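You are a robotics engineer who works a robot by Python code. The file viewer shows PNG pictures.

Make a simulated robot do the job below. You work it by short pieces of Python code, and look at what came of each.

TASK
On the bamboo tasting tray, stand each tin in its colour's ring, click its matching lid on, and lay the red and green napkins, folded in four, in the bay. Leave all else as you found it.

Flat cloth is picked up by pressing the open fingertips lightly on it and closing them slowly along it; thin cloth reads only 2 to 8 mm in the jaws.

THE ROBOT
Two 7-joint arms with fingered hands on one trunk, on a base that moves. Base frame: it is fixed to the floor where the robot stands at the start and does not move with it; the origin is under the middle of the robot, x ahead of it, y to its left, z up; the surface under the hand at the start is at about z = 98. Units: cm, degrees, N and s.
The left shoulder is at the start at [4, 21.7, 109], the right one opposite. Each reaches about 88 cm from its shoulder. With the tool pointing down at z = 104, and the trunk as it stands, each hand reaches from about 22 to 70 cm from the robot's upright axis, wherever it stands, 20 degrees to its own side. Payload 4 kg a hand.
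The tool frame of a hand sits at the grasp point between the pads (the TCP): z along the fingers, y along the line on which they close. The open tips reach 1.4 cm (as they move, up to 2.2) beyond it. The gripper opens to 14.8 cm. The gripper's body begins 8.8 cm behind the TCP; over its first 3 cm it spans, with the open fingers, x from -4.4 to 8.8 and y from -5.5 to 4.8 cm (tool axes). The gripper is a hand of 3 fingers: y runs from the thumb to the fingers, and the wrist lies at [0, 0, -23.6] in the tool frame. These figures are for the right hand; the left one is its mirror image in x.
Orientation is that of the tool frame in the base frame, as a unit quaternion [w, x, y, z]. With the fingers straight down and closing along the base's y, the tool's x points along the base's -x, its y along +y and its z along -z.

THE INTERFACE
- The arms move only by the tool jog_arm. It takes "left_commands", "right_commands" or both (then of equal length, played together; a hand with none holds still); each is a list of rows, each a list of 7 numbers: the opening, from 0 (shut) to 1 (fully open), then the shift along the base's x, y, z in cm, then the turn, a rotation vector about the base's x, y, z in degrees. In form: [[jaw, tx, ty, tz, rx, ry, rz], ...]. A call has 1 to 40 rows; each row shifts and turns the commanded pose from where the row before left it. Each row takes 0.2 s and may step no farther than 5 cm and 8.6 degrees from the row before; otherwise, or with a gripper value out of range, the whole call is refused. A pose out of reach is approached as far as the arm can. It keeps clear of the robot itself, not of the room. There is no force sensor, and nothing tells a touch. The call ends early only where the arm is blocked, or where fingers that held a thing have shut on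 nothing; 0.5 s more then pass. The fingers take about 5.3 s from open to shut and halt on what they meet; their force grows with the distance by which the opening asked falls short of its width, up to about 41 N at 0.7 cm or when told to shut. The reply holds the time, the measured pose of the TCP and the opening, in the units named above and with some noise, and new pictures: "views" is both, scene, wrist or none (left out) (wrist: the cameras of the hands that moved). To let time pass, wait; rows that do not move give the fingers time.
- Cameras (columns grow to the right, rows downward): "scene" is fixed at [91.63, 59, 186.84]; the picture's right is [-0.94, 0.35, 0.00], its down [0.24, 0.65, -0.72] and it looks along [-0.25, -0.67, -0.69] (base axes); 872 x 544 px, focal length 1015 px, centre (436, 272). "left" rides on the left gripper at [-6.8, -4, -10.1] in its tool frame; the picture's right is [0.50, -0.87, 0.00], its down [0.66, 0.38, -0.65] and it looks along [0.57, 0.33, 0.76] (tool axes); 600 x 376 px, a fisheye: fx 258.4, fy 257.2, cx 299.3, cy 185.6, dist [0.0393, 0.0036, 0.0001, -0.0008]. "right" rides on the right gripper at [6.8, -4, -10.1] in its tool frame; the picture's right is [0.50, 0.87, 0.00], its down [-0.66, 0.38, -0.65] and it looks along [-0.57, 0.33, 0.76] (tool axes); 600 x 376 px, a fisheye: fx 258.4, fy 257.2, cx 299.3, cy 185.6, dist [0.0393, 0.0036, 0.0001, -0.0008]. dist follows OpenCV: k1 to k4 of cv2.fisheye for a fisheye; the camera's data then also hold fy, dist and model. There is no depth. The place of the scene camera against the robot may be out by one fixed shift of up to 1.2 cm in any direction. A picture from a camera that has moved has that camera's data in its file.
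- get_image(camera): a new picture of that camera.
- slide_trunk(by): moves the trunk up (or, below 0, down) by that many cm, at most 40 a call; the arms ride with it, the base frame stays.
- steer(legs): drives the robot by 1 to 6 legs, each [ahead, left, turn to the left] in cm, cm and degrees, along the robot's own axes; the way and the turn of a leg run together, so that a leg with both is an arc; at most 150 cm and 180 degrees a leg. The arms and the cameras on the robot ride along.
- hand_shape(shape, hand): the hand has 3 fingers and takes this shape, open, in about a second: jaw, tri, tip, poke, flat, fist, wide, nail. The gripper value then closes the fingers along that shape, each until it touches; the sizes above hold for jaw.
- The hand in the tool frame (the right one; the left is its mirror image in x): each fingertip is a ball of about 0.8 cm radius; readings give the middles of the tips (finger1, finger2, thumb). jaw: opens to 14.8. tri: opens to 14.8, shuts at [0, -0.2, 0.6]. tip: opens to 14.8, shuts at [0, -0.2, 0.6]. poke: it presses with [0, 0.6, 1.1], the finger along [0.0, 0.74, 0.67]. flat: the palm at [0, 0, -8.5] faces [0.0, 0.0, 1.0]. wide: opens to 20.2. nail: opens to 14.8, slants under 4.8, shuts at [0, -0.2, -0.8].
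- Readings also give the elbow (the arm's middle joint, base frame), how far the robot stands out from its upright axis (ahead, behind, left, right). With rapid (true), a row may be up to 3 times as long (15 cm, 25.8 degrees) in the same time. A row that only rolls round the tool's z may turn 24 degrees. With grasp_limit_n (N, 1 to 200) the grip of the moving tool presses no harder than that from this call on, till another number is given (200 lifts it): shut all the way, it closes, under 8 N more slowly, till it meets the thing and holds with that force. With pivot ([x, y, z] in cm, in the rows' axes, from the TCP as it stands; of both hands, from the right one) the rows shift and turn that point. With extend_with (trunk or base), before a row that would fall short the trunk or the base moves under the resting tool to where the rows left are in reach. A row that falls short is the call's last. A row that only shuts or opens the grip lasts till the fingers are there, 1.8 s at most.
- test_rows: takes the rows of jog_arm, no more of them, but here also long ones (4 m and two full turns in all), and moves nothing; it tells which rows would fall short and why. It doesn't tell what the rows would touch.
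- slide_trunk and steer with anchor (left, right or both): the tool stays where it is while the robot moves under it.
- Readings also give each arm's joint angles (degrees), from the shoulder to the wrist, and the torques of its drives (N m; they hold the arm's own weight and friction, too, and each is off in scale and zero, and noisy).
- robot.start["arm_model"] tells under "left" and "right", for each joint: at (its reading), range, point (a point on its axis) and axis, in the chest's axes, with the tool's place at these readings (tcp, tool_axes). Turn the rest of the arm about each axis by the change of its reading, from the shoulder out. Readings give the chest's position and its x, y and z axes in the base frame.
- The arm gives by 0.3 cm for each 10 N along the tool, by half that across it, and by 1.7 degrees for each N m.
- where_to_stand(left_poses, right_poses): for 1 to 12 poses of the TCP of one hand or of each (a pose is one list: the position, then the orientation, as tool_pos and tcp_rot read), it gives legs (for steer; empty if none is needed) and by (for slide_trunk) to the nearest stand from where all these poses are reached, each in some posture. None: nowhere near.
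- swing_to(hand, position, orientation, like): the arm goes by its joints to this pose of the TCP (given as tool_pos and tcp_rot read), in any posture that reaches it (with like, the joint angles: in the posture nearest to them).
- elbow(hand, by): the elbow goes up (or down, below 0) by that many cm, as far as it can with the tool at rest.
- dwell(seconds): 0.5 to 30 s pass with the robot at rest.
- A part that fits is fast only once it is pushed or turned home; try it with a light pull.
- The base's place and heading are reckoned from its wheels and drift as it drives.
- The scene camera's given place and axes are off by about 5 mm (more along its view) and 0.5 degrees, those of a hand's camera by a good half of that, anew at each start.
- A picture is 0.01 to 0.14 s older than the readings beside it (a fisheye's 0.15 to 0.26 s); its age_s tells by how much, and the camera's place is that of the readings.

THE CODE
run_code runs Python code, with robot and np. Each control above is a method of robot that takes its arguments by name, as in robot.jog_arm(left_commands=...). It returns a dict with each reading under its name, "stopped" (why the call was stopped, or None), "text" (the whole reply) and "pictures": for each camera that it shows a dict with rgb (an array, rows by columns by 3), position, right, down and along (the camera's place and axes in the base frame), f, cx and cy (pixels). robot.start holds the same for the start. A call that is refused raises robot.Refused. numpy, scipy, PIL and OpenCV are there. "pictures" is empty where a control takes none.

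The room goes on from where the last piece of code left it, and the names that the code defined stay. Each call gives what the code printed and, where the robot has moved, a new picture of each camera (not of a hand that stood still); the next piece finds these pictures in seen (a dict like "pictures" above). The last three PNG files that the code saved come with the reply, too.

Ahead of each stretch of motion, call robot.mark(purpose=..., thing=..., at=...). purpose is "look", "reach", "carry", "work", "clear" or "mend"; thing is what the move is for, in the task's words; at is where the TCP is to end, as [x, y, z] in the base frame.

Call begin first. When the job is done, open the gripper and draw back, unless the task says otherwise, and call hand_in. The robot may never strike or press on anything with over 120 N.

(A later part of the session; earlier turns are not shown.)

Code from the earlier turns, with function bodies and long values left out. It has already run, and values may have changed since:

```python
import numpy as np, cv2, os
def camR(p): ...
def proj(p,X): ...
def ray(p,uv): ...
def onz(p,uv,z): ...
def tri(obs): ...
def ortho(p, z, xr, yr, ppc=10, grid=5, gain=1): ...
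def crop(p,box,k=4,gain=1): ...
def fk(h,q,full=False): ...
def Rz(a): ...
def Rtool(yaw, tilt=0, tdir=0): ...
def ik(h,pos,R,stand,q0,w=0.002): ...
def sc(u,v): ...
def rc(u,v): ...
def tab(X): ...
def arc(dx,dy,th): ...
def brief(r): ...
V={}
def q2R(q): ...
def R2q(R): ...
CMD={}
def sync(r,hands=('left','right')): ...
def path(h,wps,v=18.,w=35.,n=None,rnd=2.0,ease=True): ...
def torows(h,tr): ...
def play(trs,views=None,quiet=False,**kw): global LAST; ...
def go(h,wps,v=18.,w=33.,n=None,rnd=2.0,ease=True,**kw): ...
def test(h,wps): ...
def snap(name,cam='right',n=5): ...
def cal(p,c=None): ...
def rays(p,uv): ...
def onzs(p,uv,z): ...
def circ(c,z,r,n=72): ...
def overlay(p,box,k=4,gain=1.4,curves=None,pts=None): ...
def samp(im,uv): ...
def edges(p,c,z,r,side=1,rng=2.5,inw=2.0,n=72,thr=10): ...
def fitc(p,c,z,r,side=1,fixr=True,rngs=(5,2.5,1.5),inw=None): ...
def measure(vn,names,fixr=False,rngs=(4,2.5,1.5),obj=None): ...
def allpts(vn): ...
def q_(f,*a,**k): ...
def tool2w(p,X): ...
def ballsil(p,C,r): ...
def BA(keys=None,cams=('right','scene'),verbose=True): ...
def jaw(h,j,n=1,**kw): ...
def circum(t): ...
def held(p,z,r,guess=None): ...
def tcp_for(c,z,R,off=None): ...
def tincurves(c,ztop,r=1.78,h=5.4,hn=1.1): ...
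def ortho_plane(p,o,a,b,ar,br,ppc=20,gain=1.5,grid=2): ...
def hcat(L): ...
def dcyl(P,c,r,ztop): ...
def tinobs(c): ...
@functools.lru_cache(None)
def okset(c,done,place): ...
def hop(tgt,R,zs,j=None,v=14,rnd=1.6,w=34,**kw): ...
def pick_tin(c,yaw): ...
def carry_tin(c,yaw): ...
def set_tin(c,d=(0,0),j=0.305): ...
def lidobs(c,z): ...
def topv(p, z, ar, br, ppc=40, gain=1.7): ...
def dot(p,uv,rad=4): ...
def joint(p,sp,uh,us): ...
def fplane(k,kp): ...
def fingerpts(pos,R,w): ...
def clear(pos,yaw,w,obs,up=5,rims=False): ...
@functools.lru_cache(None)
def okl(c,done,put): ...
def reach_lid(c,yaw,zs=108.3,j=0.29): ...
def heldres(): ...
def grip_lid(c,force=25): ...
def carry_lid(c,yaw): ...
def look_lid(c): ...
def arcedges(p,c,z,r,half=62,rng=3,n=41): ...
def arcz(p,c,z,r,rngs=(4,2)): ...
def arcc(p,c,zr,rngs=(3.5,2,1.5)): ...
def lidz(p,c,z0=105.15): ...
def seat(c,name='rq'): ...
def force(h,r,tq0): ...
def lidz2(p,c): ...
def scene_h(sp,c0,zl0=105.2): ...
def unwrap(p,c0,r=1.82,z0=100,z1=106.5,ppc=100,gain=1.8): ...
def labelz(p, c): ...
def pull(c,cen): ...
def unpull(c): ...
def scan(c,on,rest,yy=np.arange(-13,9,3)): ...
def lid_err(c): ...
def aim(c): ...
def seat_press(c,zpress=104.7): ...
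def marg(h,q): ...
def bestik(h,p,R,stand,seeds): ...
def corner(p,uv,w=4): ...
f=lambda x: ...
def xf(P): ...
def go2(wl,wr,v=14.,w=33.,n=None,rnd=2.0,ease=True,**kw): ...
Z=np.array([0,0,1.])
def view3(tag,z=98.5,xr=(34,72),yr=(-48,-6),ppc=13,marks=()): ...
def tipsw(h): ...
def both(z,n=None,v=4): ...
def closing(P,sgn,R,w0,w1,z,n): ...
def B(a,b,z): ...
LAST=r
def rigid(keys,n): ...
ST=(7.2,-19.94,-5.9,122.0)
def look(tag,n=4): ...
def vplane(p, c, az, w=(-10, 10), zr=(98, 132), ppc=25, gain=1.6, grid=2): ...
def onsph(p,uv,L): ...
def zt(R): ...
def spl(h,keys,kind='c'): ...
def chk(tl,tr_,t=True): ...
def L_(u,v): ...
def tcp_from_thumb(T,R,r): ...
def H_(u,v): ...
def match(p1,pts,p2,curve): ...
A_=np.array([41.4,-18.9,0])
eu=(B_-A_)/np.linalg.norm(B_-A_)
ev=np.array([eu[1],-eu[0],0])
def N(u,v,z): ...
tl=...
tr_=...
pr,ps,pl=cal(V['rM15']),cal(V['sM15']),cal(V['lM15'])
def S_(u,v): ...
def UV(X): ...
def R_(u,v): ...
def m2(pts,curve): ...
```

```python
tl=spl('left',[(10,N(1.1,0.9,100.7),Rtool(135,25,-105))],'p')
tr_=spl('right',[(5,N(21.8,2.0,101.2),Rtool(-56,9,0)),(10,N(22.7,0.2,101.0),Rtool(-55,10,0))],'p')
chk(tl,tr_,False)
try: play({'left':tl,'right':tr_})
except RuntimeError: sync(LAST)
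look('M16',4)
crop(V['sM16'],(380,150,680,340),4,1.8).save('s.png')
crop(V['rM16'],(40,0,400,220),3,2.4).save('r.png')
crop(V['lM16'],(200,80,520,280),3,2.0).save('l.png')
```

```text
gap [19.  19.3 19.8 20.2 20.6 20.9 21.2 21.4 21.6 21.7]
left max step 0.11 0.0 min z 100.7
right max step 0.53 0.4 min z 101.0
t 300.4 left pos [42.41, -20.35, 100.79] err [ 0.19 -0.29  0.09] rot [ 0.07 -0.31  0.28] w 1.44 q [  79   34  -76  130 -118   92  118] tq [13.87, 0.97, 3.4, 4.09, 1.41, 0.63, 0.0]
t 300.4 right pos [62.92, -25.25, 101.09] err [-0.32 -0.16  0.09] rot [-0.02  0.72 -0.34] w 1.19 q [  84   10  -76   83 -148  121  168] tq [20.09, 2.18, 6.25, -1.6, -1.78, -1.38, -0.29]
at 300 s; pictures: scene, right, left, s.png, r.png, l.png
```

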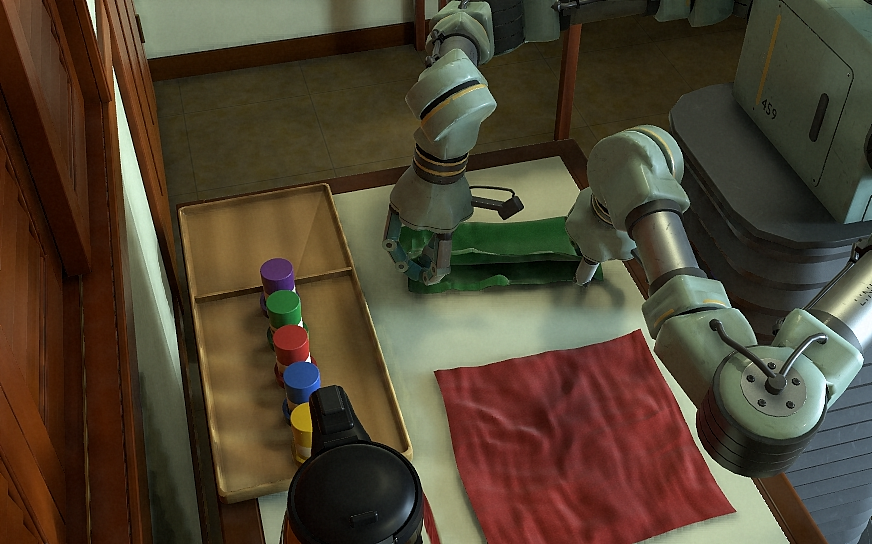

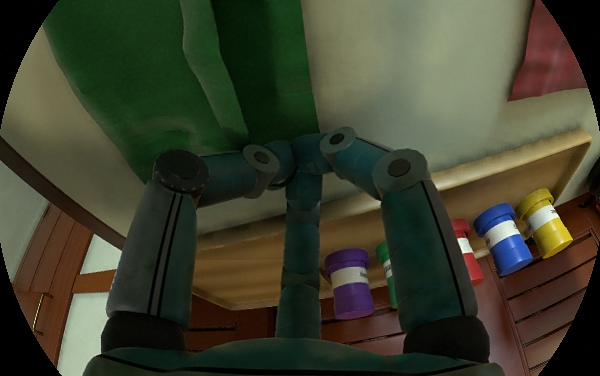

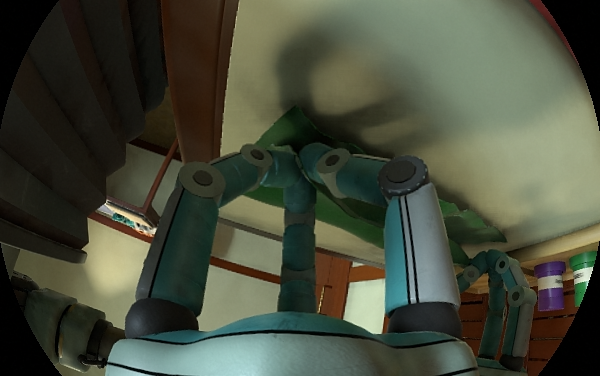

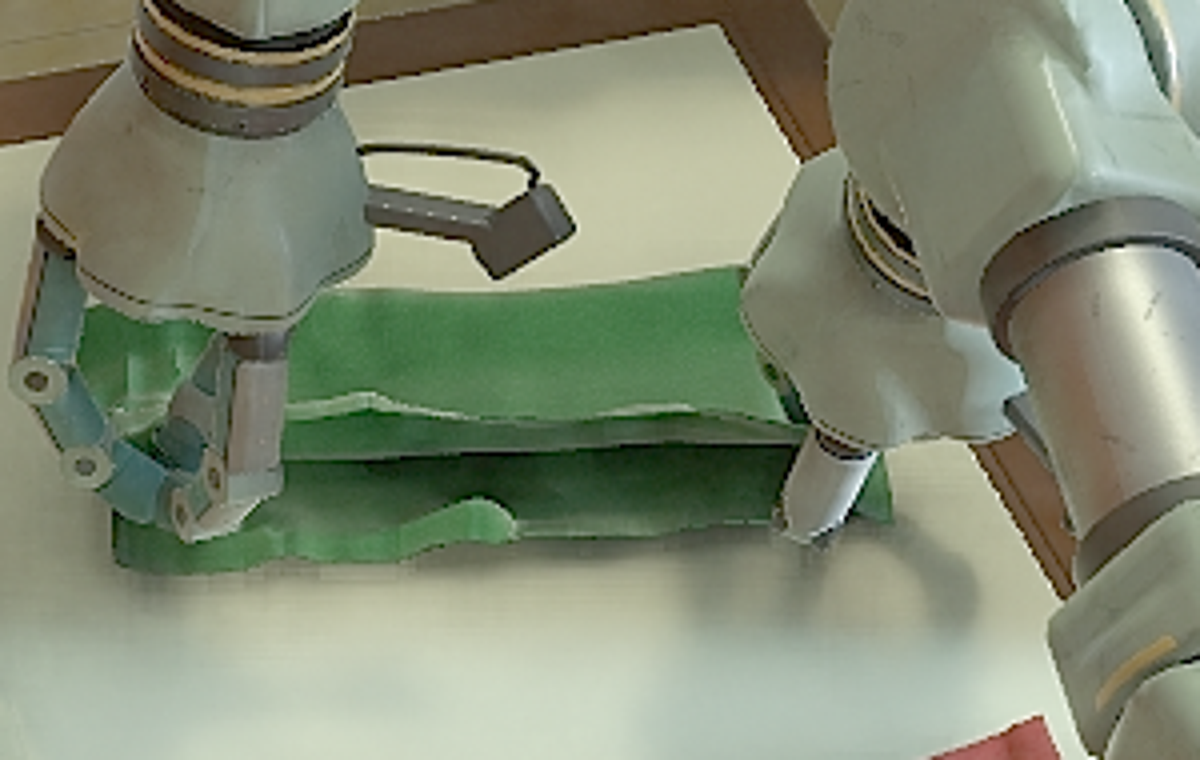

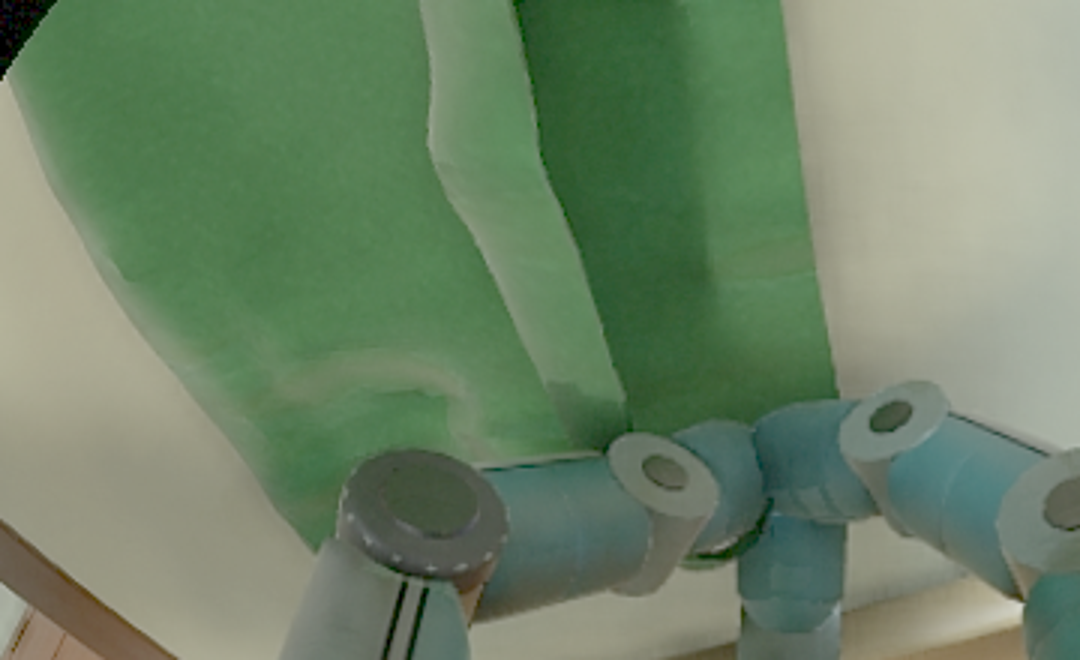

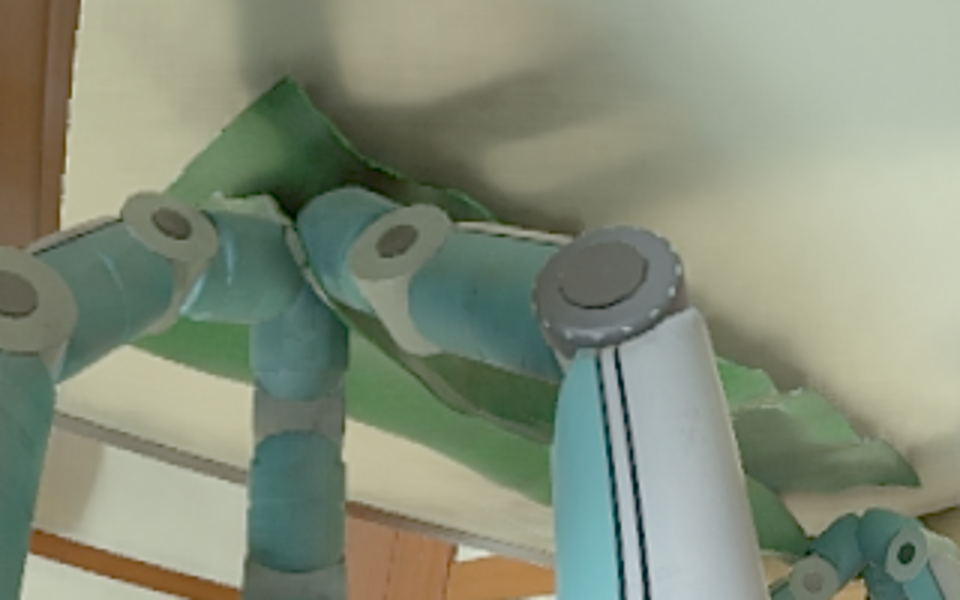

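```python
pL,pR=CMD['left'][0].copy(),CMD['right'][0].copy();RL=CMD['left'][1];RR=CMD['right'][1]
tl=spl('left',[(2,pL,RL,0),(8,pL,RL,3.0/14.8),(12,pL+[-0.3,1.0,4],RL,3.6/14.8)],'p')
tr_=spl('right',[(2,pR-0.7*eu,RR,0),(8,pR-0.7*eu,RR,3.0/14.8),(12,pR+[0,0.8,4.5],RR,3.6/14.8)],'p')
robot.mark(purpose="clear",thing="green napkin",at=tl[-1][0].tolist())
play({'left':tl,'right':tr_})
look('M17',3)
crop(V['sM17'],(380,150,680,340),4,1.8).save('s.png')
view3('M17',98.8,(32,72),(-48,-8),14).save('o.png')
```

```text
t 304.1 left pos [41.92, -19.24, 104.74] err [-0.   -0.18  0.04] rot [ 0.26 -0.17  0.13] w 3.33 q [  83   36  -72  131 -113   96  118] tq [15.25, 1.47, 4.31, -0.12, -0.07, -0.24, -0.02]
t 304.1 right pos [63.16, -24.49, 105.59] err [-0.08 -0.2   0.09] rot [-0.17  0.25  0.11] w 3.46 q [  90    9  -76   81 -145  124  166] tq [18.77, -0.25, 6.03, -0.15, 0.02, 0.05, -0.04]
at 304 s; pictures: scene, right, left, s.png, o.png
```

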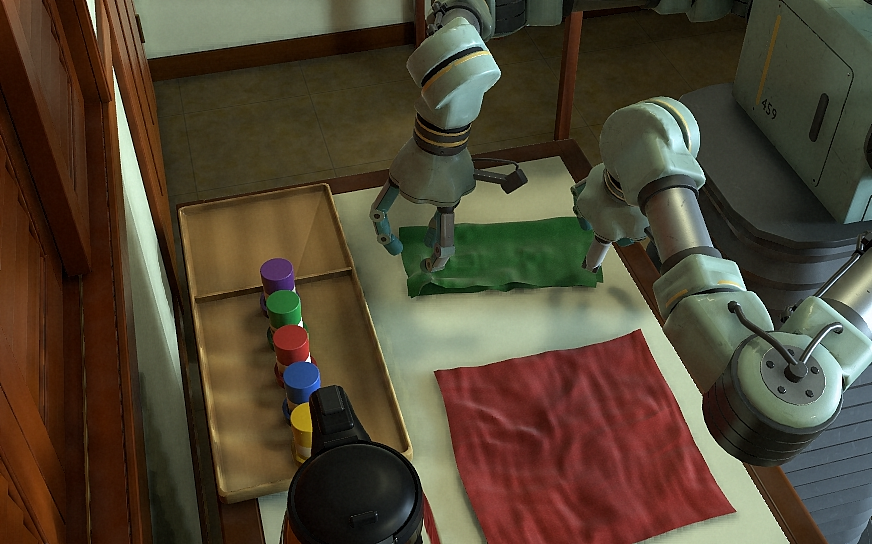

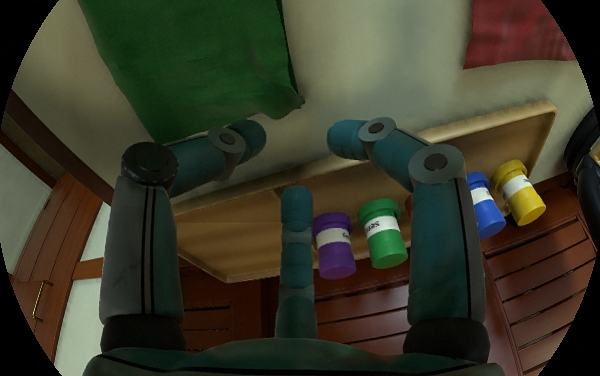

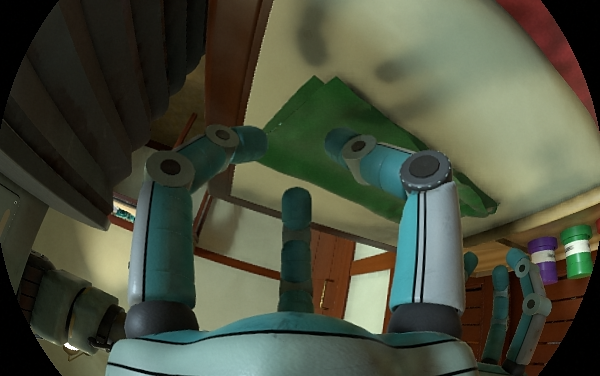

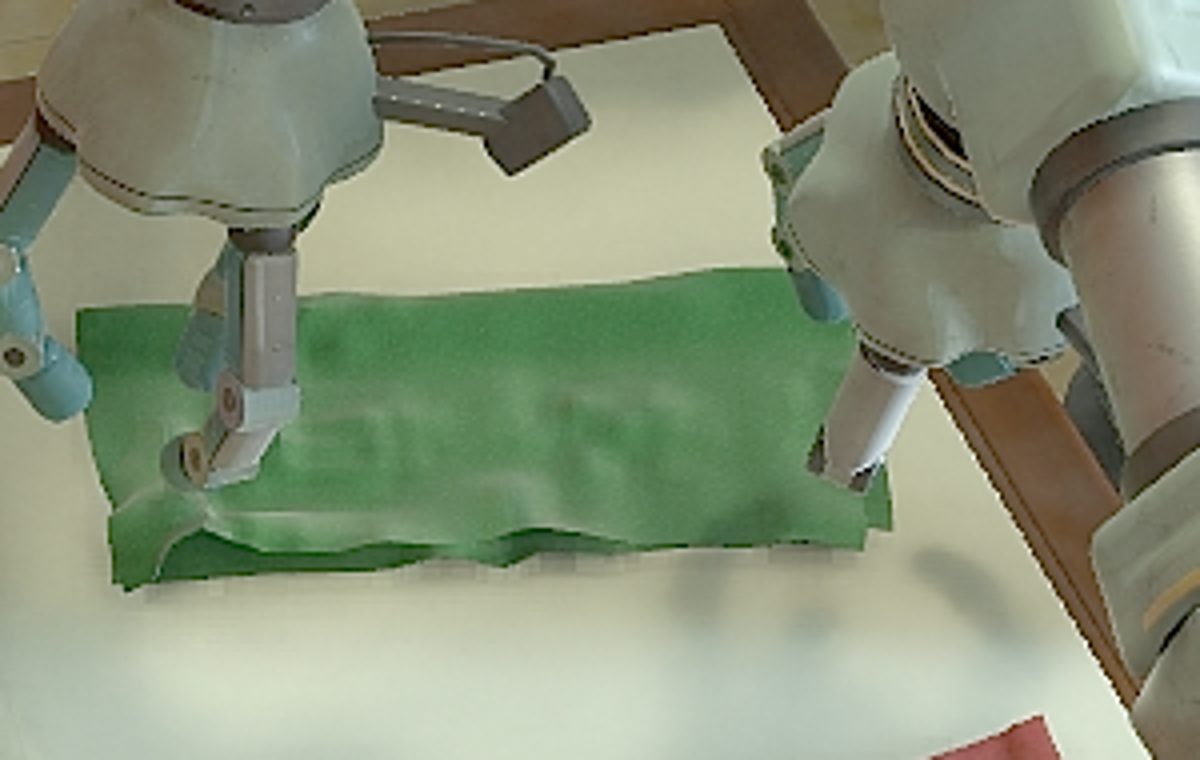

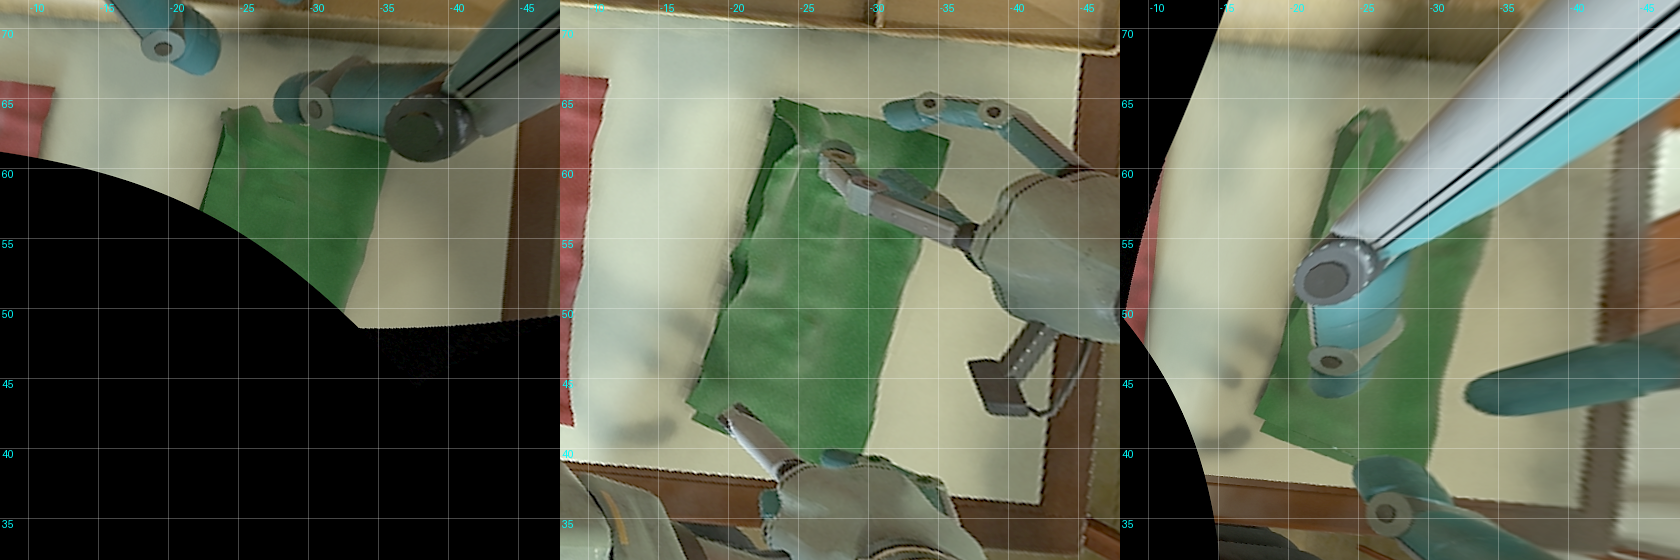

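```python
Mo=np.array([53.45,-20.65,0]);Mc=np.array([49.9,-32.6,0]);dv=(Mc-Mo)/np.linalg.norm(Mc-Mo);AZ=np.degrees(np.arctan2(dv[1],dv[0]));print(AZ)
def RLp(t): return Rtool(AZ+150,t,AZ)
def RRp(t): return Rtool(AZ+90,t,AZ+180)
W0=6.2
tl=spl('left',[(5,(42.8,-18.2,106),Rtool(120,22,-105),4.2/14.8),(12,(49,-18.6,105.5),Rtool(75,11,-105),5.5/14.8),(19,Mo+103.5*Z,RLp(3),W0/14.8)],'p')
tr_=spl('right',[(6,(57.5,-31,106),Rtool(-42,7,10),4.8/14.8),(13,Mc+0.5*dv+104.3*Z,RRp(3),W0/14.8),(19,Mc+103.5*Z,RRp(3),W0/14.8)],'p')
chk(tl,tr_)
def campos(h,a): return a[0]+a[1]@np.array([6.8 if h=='right' else -6.8,-4,-10.1])
print([round(np.linalg.norm(campos('right',b)-(a[0]-10*a[1][:,2])),1) for a,b in zip(tl,tr_)])
print([round(np.linalg.norm(campos('left',a)-(b[0]-10*b[1][:,2])),1) for a,b in zip(tl,tr_)])
```

```text
-106.54516452221019
gap [21.8 21.4 20.8 20.3 19.8 19.1 18.  16.8 15.7 15.  14.6 14.4 14.3 13.9 13.5 13.1 12.8 12.5 12.4]
left max step 1.1 7.5 min z 103.5
right max step 1.99 5.0 min z 103.5
every row is in reach
left fingertips at the last pose, as now bent (base frame): [[54.1, -18.4, 102.9], [50.9, -21.5, 103.1], [55.1, -22.7, 103.1]]
right fingertips at the last pose, as now bent (base frame): [[48.1, -30.9, 103.0], [52.3, -32.2, 103.0], [49.1, -35.3, 102.8]]
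[np.float64(12.9), np.float64(13.0), np.float64(13.4), np.float64(14.2), np.float64(15.0), np.float64(15.5), np.float64(15.8), np.float64(16.4), np.float64(17.2), np.float64(18.3), np.float64(19.2), np.float64(19.9), np.float64(20.1), np.float64(19.9), np.float64(19.6), np.float64(19.3), np.float64(19.0), np.float64(18.9), np.float64(18.8)]
[np.float64(26.7), np.float64(26.7), np.float64(26.8), np.float64(27.0), np.float64(27.1), np.float64(26.7), np.float64(25.8), np.float64(24.9), np.float64(24.1), np.float64(23.5), np.float64(23.1), np.float64(22.8), np.float64(22.3), np.float64(21.6), np.float64(20.8), np.float64(20.0), np.float64(19.3), np.float64(18.9), np.float64(18.7)]
at 304 s; pictures: scene
```

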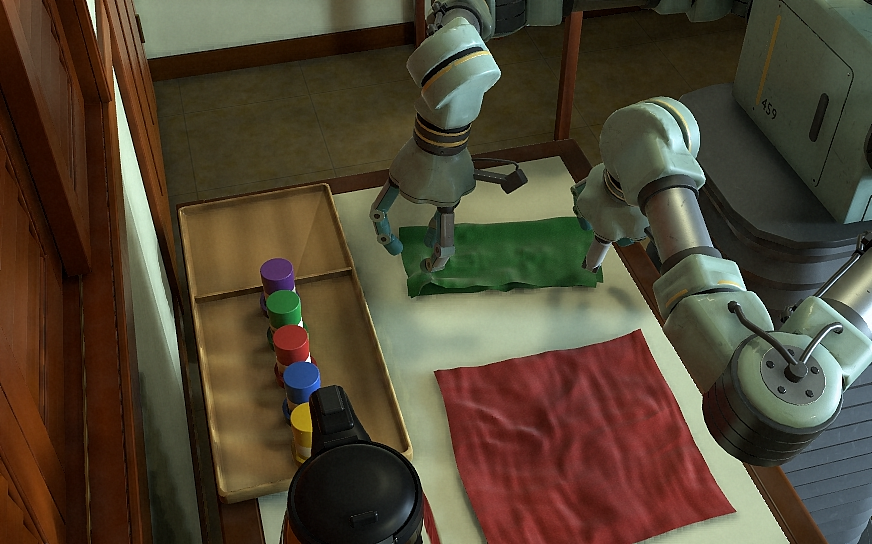

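```python
def armpts(h,q,st=None):
    st=st or ST;P=fk(h,np.array(q,float),True);B=Rz(st[2]);c=np.array([st[0],st[1],st[3]])+B@np.array([0.5,0,0]);return (B@np.vstack([P[2],P[0]]).T).T+c
def dens(P): return np.vstack([np.linspace(P[i],P[i+1],12) for i in range(3,6)])
qL=np.array(LAST['left_joint angles']);qR=np.array(LAST['right_joint angles']);o=[]
for a,b in zip(tl,tr_):
    qL,_=ik('left',a[0],a[1],ST,qL);qR,_=ik('right',b[0],b[1],ST,qR)
    o.append(np.linalg.norm(dens(armpts('left',qL))[:,None]-dens(armpts('right',qR))[None],axis=-1).min())
print(np.round(o,1))
assert min(o)>13
robot.mark(purpose="reach",thing="green napkin",at=(Mo+99.4*Z).tolist())
play({'left':tl,'right':tr_})
look('N1',4)
view3('N1',98.7,(34,70),(-42,-12),18,marks=[Mo,Mc]).save('o.png')
```

```text
[20.7 21.  21.4 21.8 22.2 22.  21.4 20.7 20.  19.5 19.  18.7 18.2 17.4 16.5 15.7 15.  14.5 14.4]
t 309.1 left pos [53.43, -20.86, 103.63] err [-0.02 -0.21  0.13] rot [-0.4  -0.06  0.13] w 6.16 q [ 102   21  -96  102 -110  100   10] tq [19.22, 1.33, 4.93, -0.68, -0.11, -0.09, -0.01]
t 309.1 right pos [49.82, -32.81, 103.57] err [-0.08 -0.21  0.07] rot [ 0.1  -0.16 -0.03] w 5.95 q [  87   29  -76  113 -131  124  142] tq [15.36, 0.05, 6.13, -0.4, 0.08, 0.08, -0.04]
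at 309 s; pictures: scene, right, left, o.png
```

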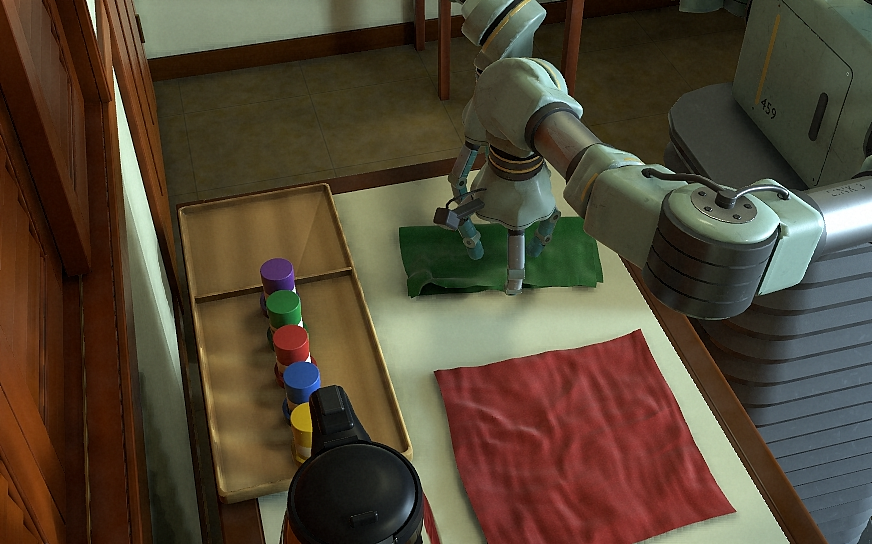

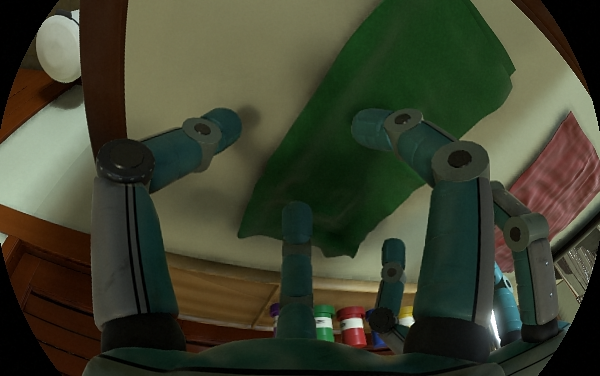

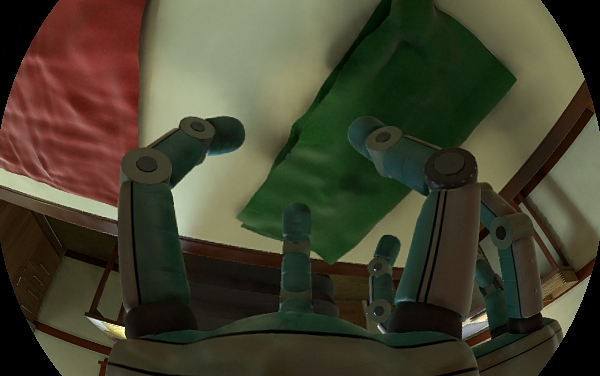

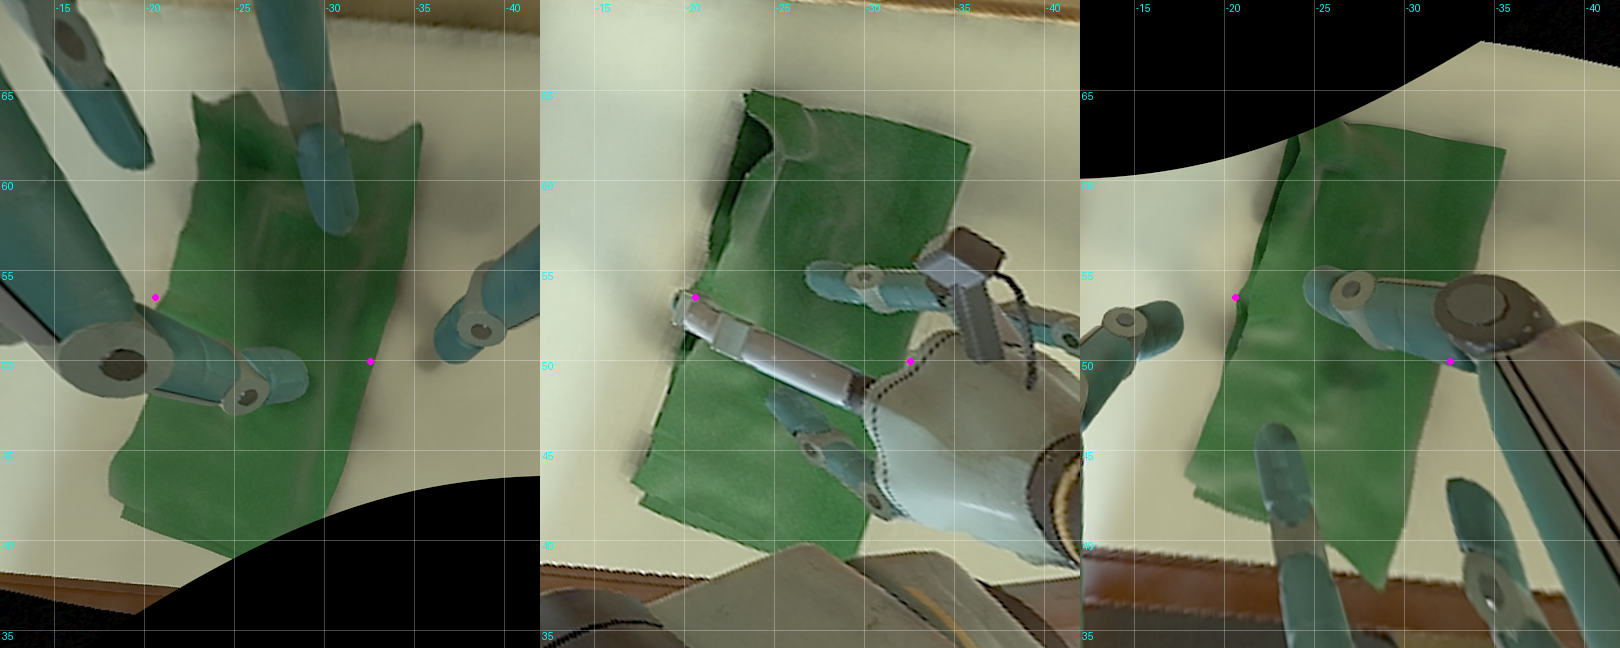

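```python
Mo=np.array([53.3,-20.9,0]);Mc=np.array([49.95,-32.4,0])
PL=Mo+2.1*dv+np.array([0,0.2,0]);PR=Mc-2.1*dv+np.array([0.05,0.2,0])
def tcpL(w,z): return PL-(w/2+0.8)/2*dv+z*Z
def tcpR(w,z): return PR+(w/2+0.8)/2*dv+z*Z
tq0={h:np.array(LAST[h+'_joint torques']) for h in ('left','right')}
tl=spl('left',[(5,tcpL(W0,100.1),RLp(2.5),W0/14.8),(8,tcpL(W0,99.35),RLp(2.5),W0/14.8)],'p')
tr_=spl('right',[(5,tcpR(W0,100.1),RRp(2.5),W0/14.8),(8,tcpR(W0,99.35),RRp(2.5),W0/14.8)],'p')
play({'left':tl,'right':tr_})
for h in ('left','right'): print(h,force(h,LAST,tq0[h])[0],tipsw(h).round(2))
look('N2',3)
crop(V['lN2'],(150,40,450,280),4,2.0).save('l.png')
crop(V['rN2'],(150,40,450,280),4,2.0).save('r.png')
```

```text
t 310.9 left pos [53.21, -21.03, 99.61] err [-0.05 -0.19  0.26] rot [-0.18 -0.13  0.13] w 6.19 q [  98   20  -98  103 -113   96   12] tq [17.31, -0.53, 4.01, -0.43, -0.11, -0.14, -0.05]
t 310.9 right pos [49.92, -32.28, 99.63] err [-0.12 -0.22  0.28] rot [-0.08 -0.09 -0.03] w 5.98 q [  82   28  -77  113 -136  122  143] tq [14.64, 0.0, 4.77, -0.21, 0.19, 0.0, -0.13]
left 4.147097953771781 [[ 54.36 -17.35  98.88]
 [ 49.53 -22.04  99.11]
 [ 55.89 -23.86  99.17]]
right 2.7798197842419676 [[ 47.31 -29.46  99.09]
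 [ 53.61 -31.35  99.12]
 [ 48.87 -35.9   98.87]]
at 311 s; pictures: scene, right, left, l.png, r.png
```

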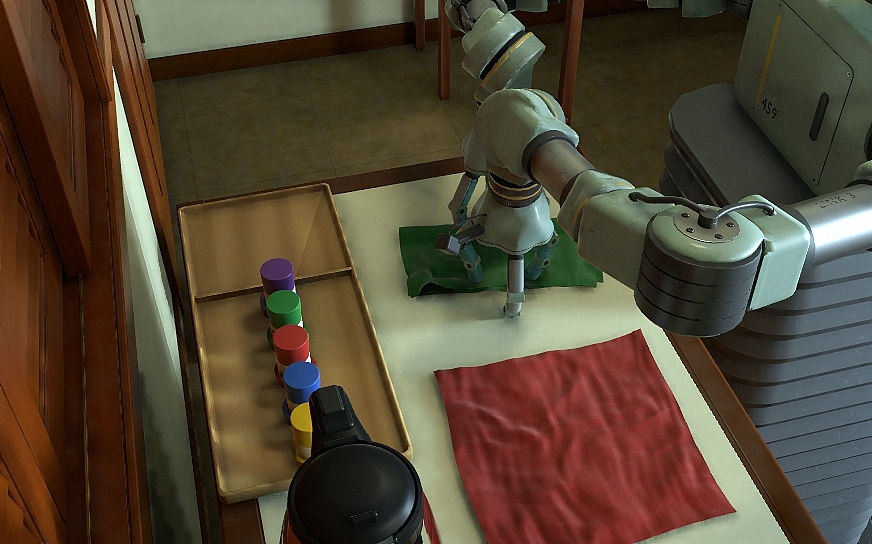

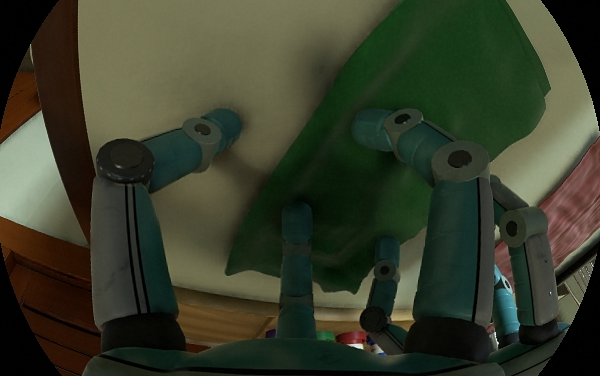

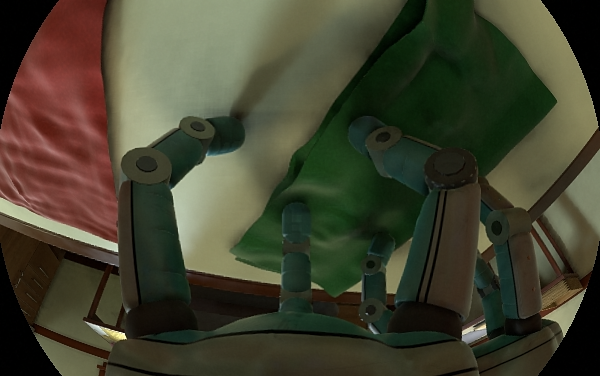

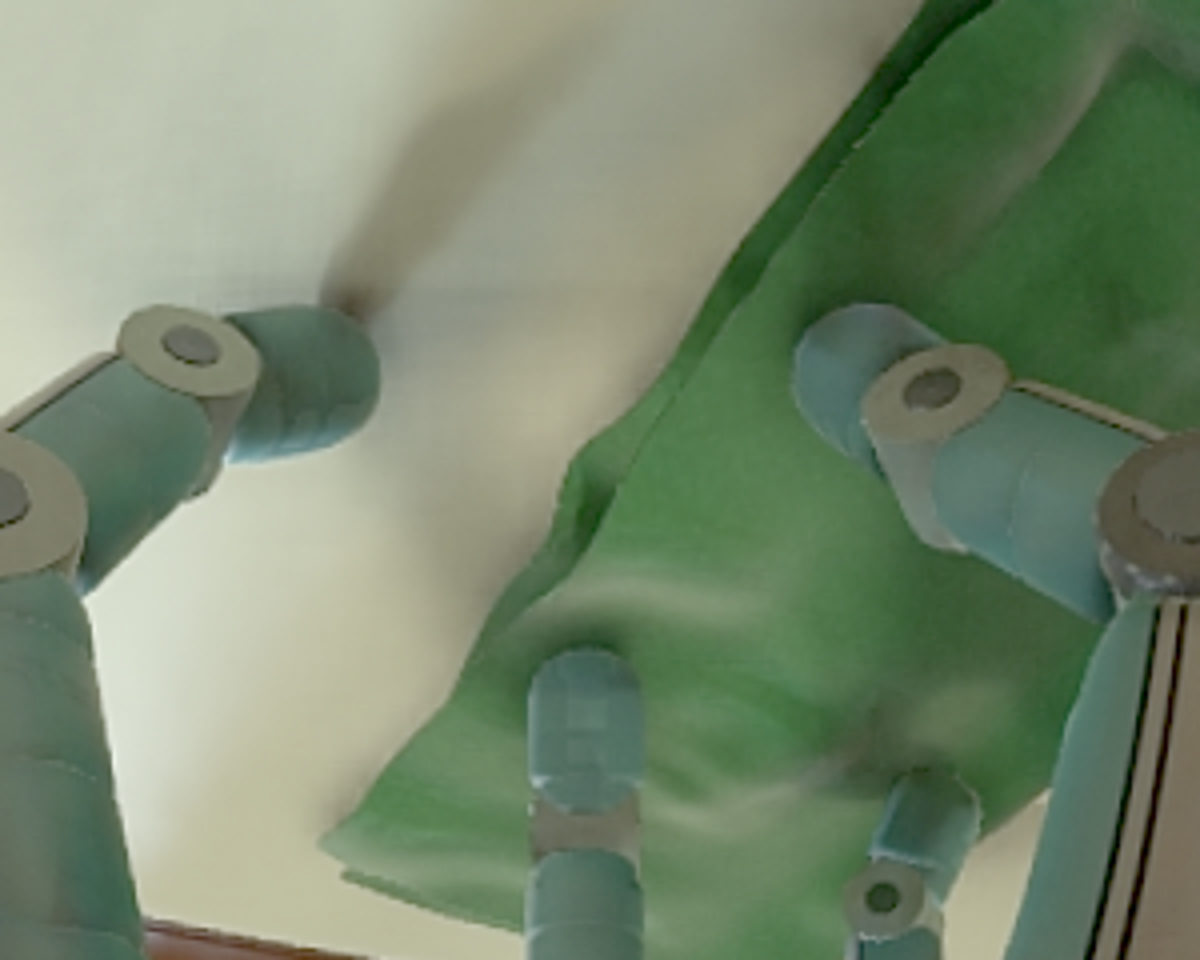

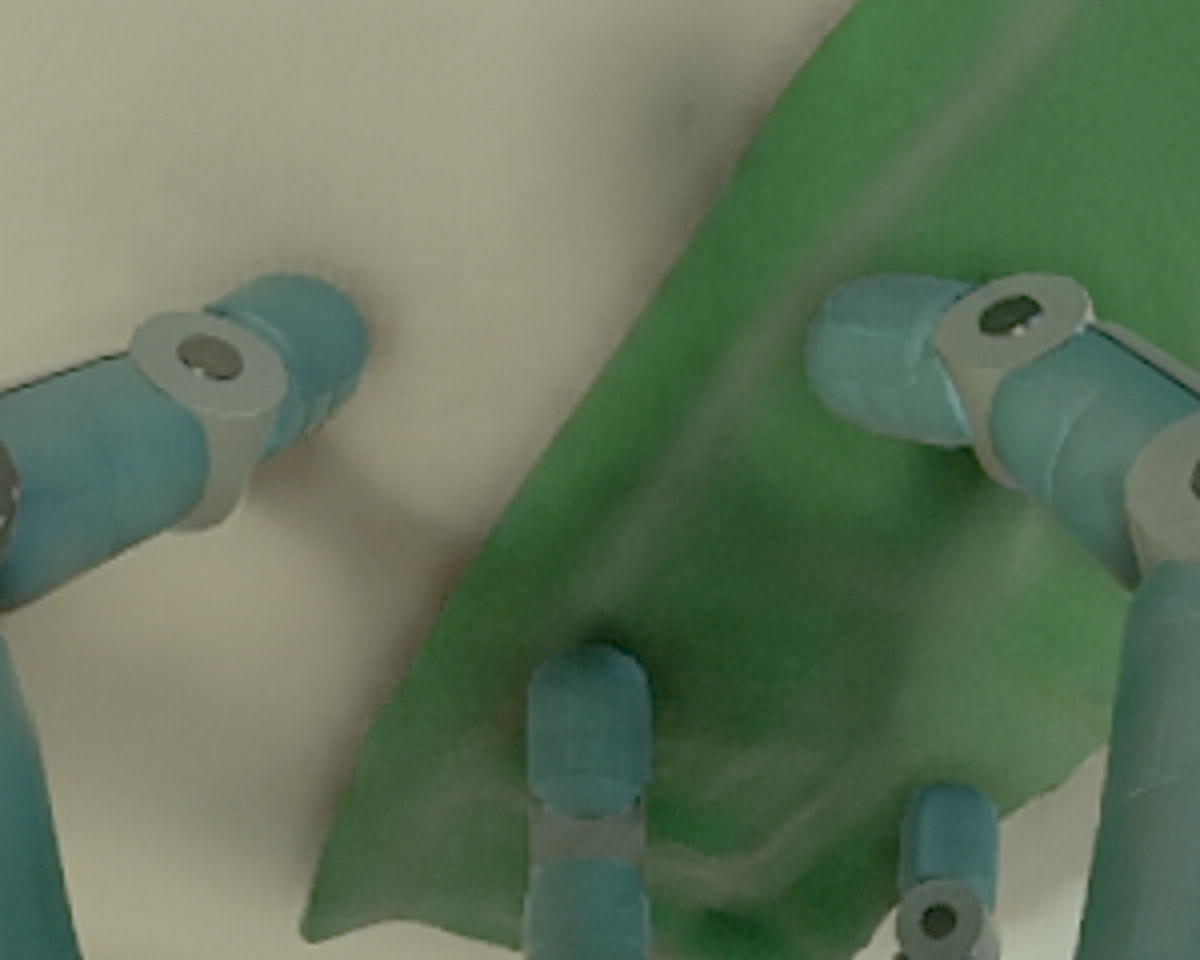

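```python
def closerows(ws,z,tilts):
    return {'left':[(tcpL(w,z),RLp(t),max(w,0)/14.8) for w,t in zip(ws,tilts)],'right':[(tcpR(w,z),RRp(t),max(w,0)/14.8) for w,t in zip(ws,tilts)]}
ws=np.linspace(W0,2.8,10)[1:]
robot.mark(purpose="work",thing="green napkin",at=tcpL(1,99.3).tolist())
play(closerows(ws,99.28,np.linspace(2,3,9)))
for h in ('left','right'): print(h,force(h,LAST,tq0[h])[0],tipsw(h).round(2))
look('N3',3)
crop(V['lN3'],(150,40,450,280),4,2.2).save('l.png')
crop(V['rN3'],(150,40,450,280),4,2.2).save('r.png')
crop(V['sN3'],(390,200,620,340),5,2.0).save('s.png')
```

```text
t 313.3 left pos [52.97, -21.94, 99.53] err [-0.05 -0.28  0.25] rot [-0.25 -0.12  0.24] w 2.48 q [  97   19  -98  103 -113   96   13] tq [17.54, 0.64, 4.2, -0.43, 0.01, 0.14, -0.02]
t 313.3 right pos [50.2, -31.59, 99.59] err [-0.08 -0.35  0.31] rot [-0.67  0.07 -0.14] w 3.64 q [  82   26  -77  112 -136  122  143] tq [13.78, 0.63, 5.37, 0.14, 0.13, -0.45, -0.07]
left 3.4794100269062342 [[ 53.52 -20.14  98.87]
 [ 50.96 -22.51  98.95]
 [ 54.35 -23.48  99.03]]
right 3.409168363589181 [[ 48.68 -30.    99.09]
 [ 52.35 -31.04  99.07]
 [ 49.35 -34.34  98.92]]
at 314 s; pictures: scene, right, left, l.png, r.png, s.png
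```

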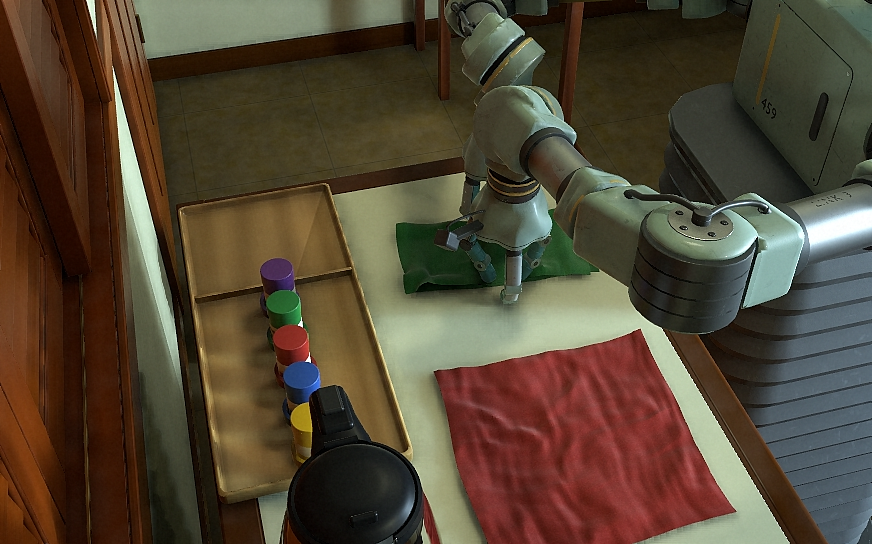

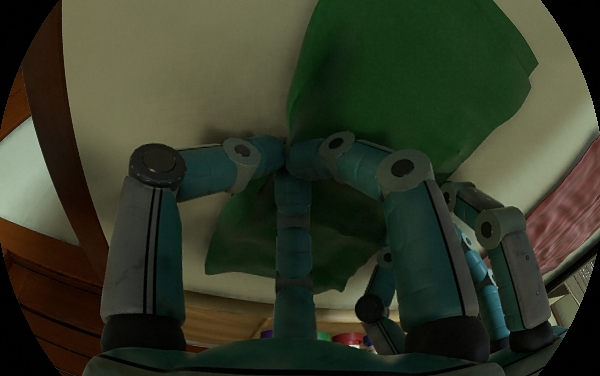

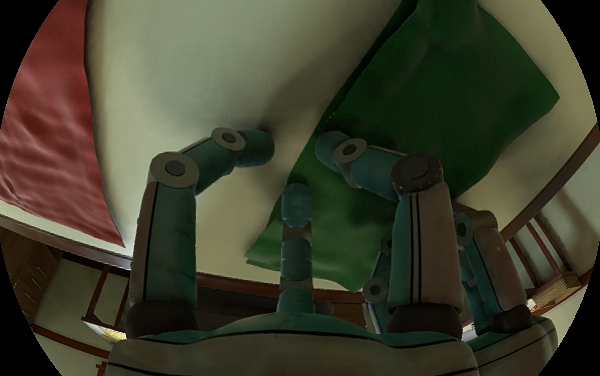

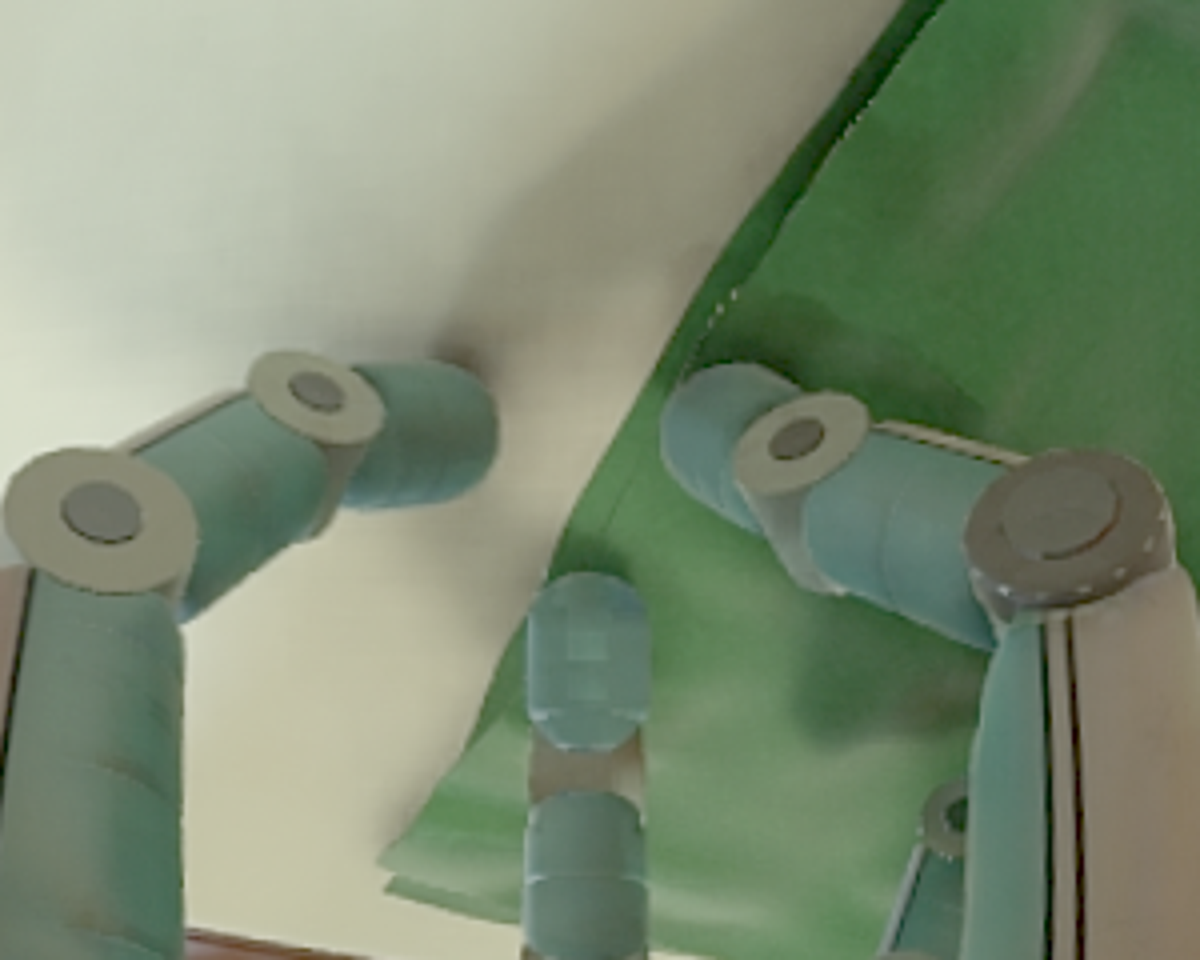

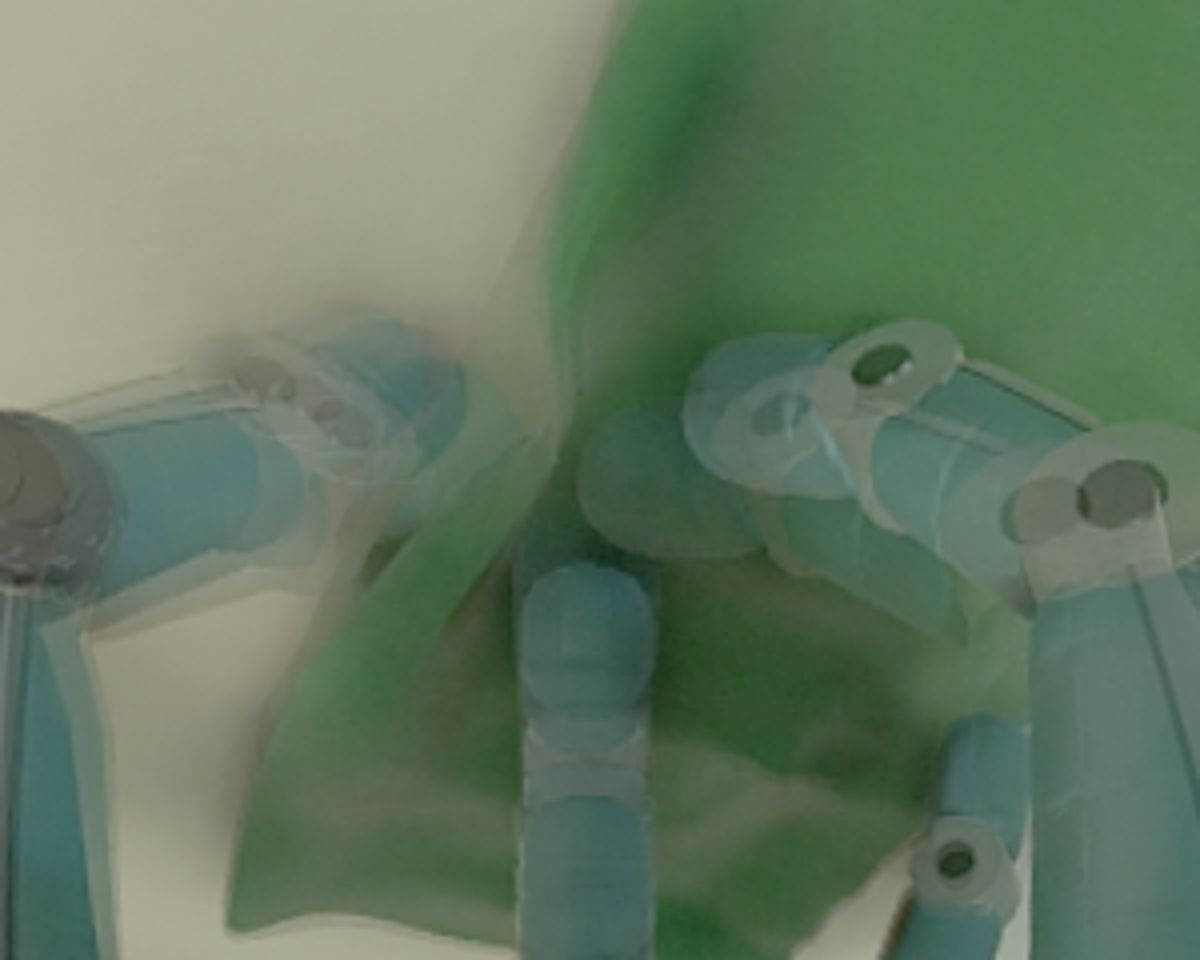

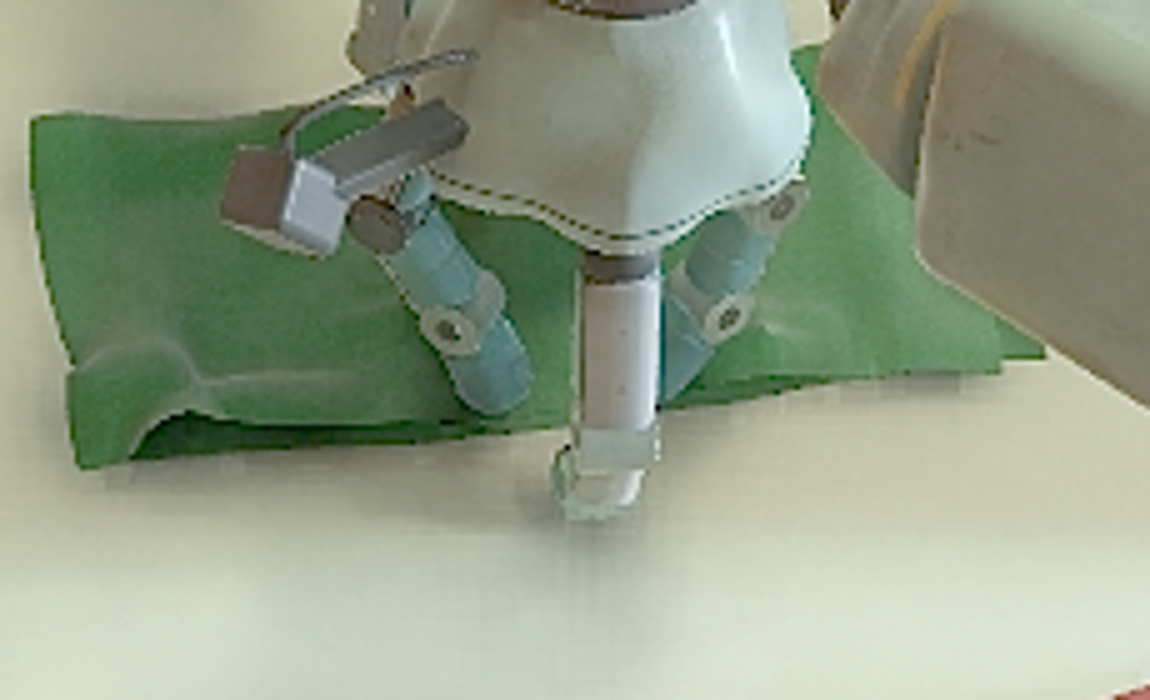

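```python
look('N4',4)
r=robot.get_image(camera='scene'); print([k for k in r if k!='pictures'][:12])
tl_=tipsw('left')
view3('N4',98.5,(34,70),(-42,-12),18,marks=list(tl_)).save('o.png')
crop(V['rN4'],(150,40,450,280),4,2.2).save('r.png')
```

```text
['stopped', 'text', 'taken']
at 314 s; pictures: o.png, r.png
```

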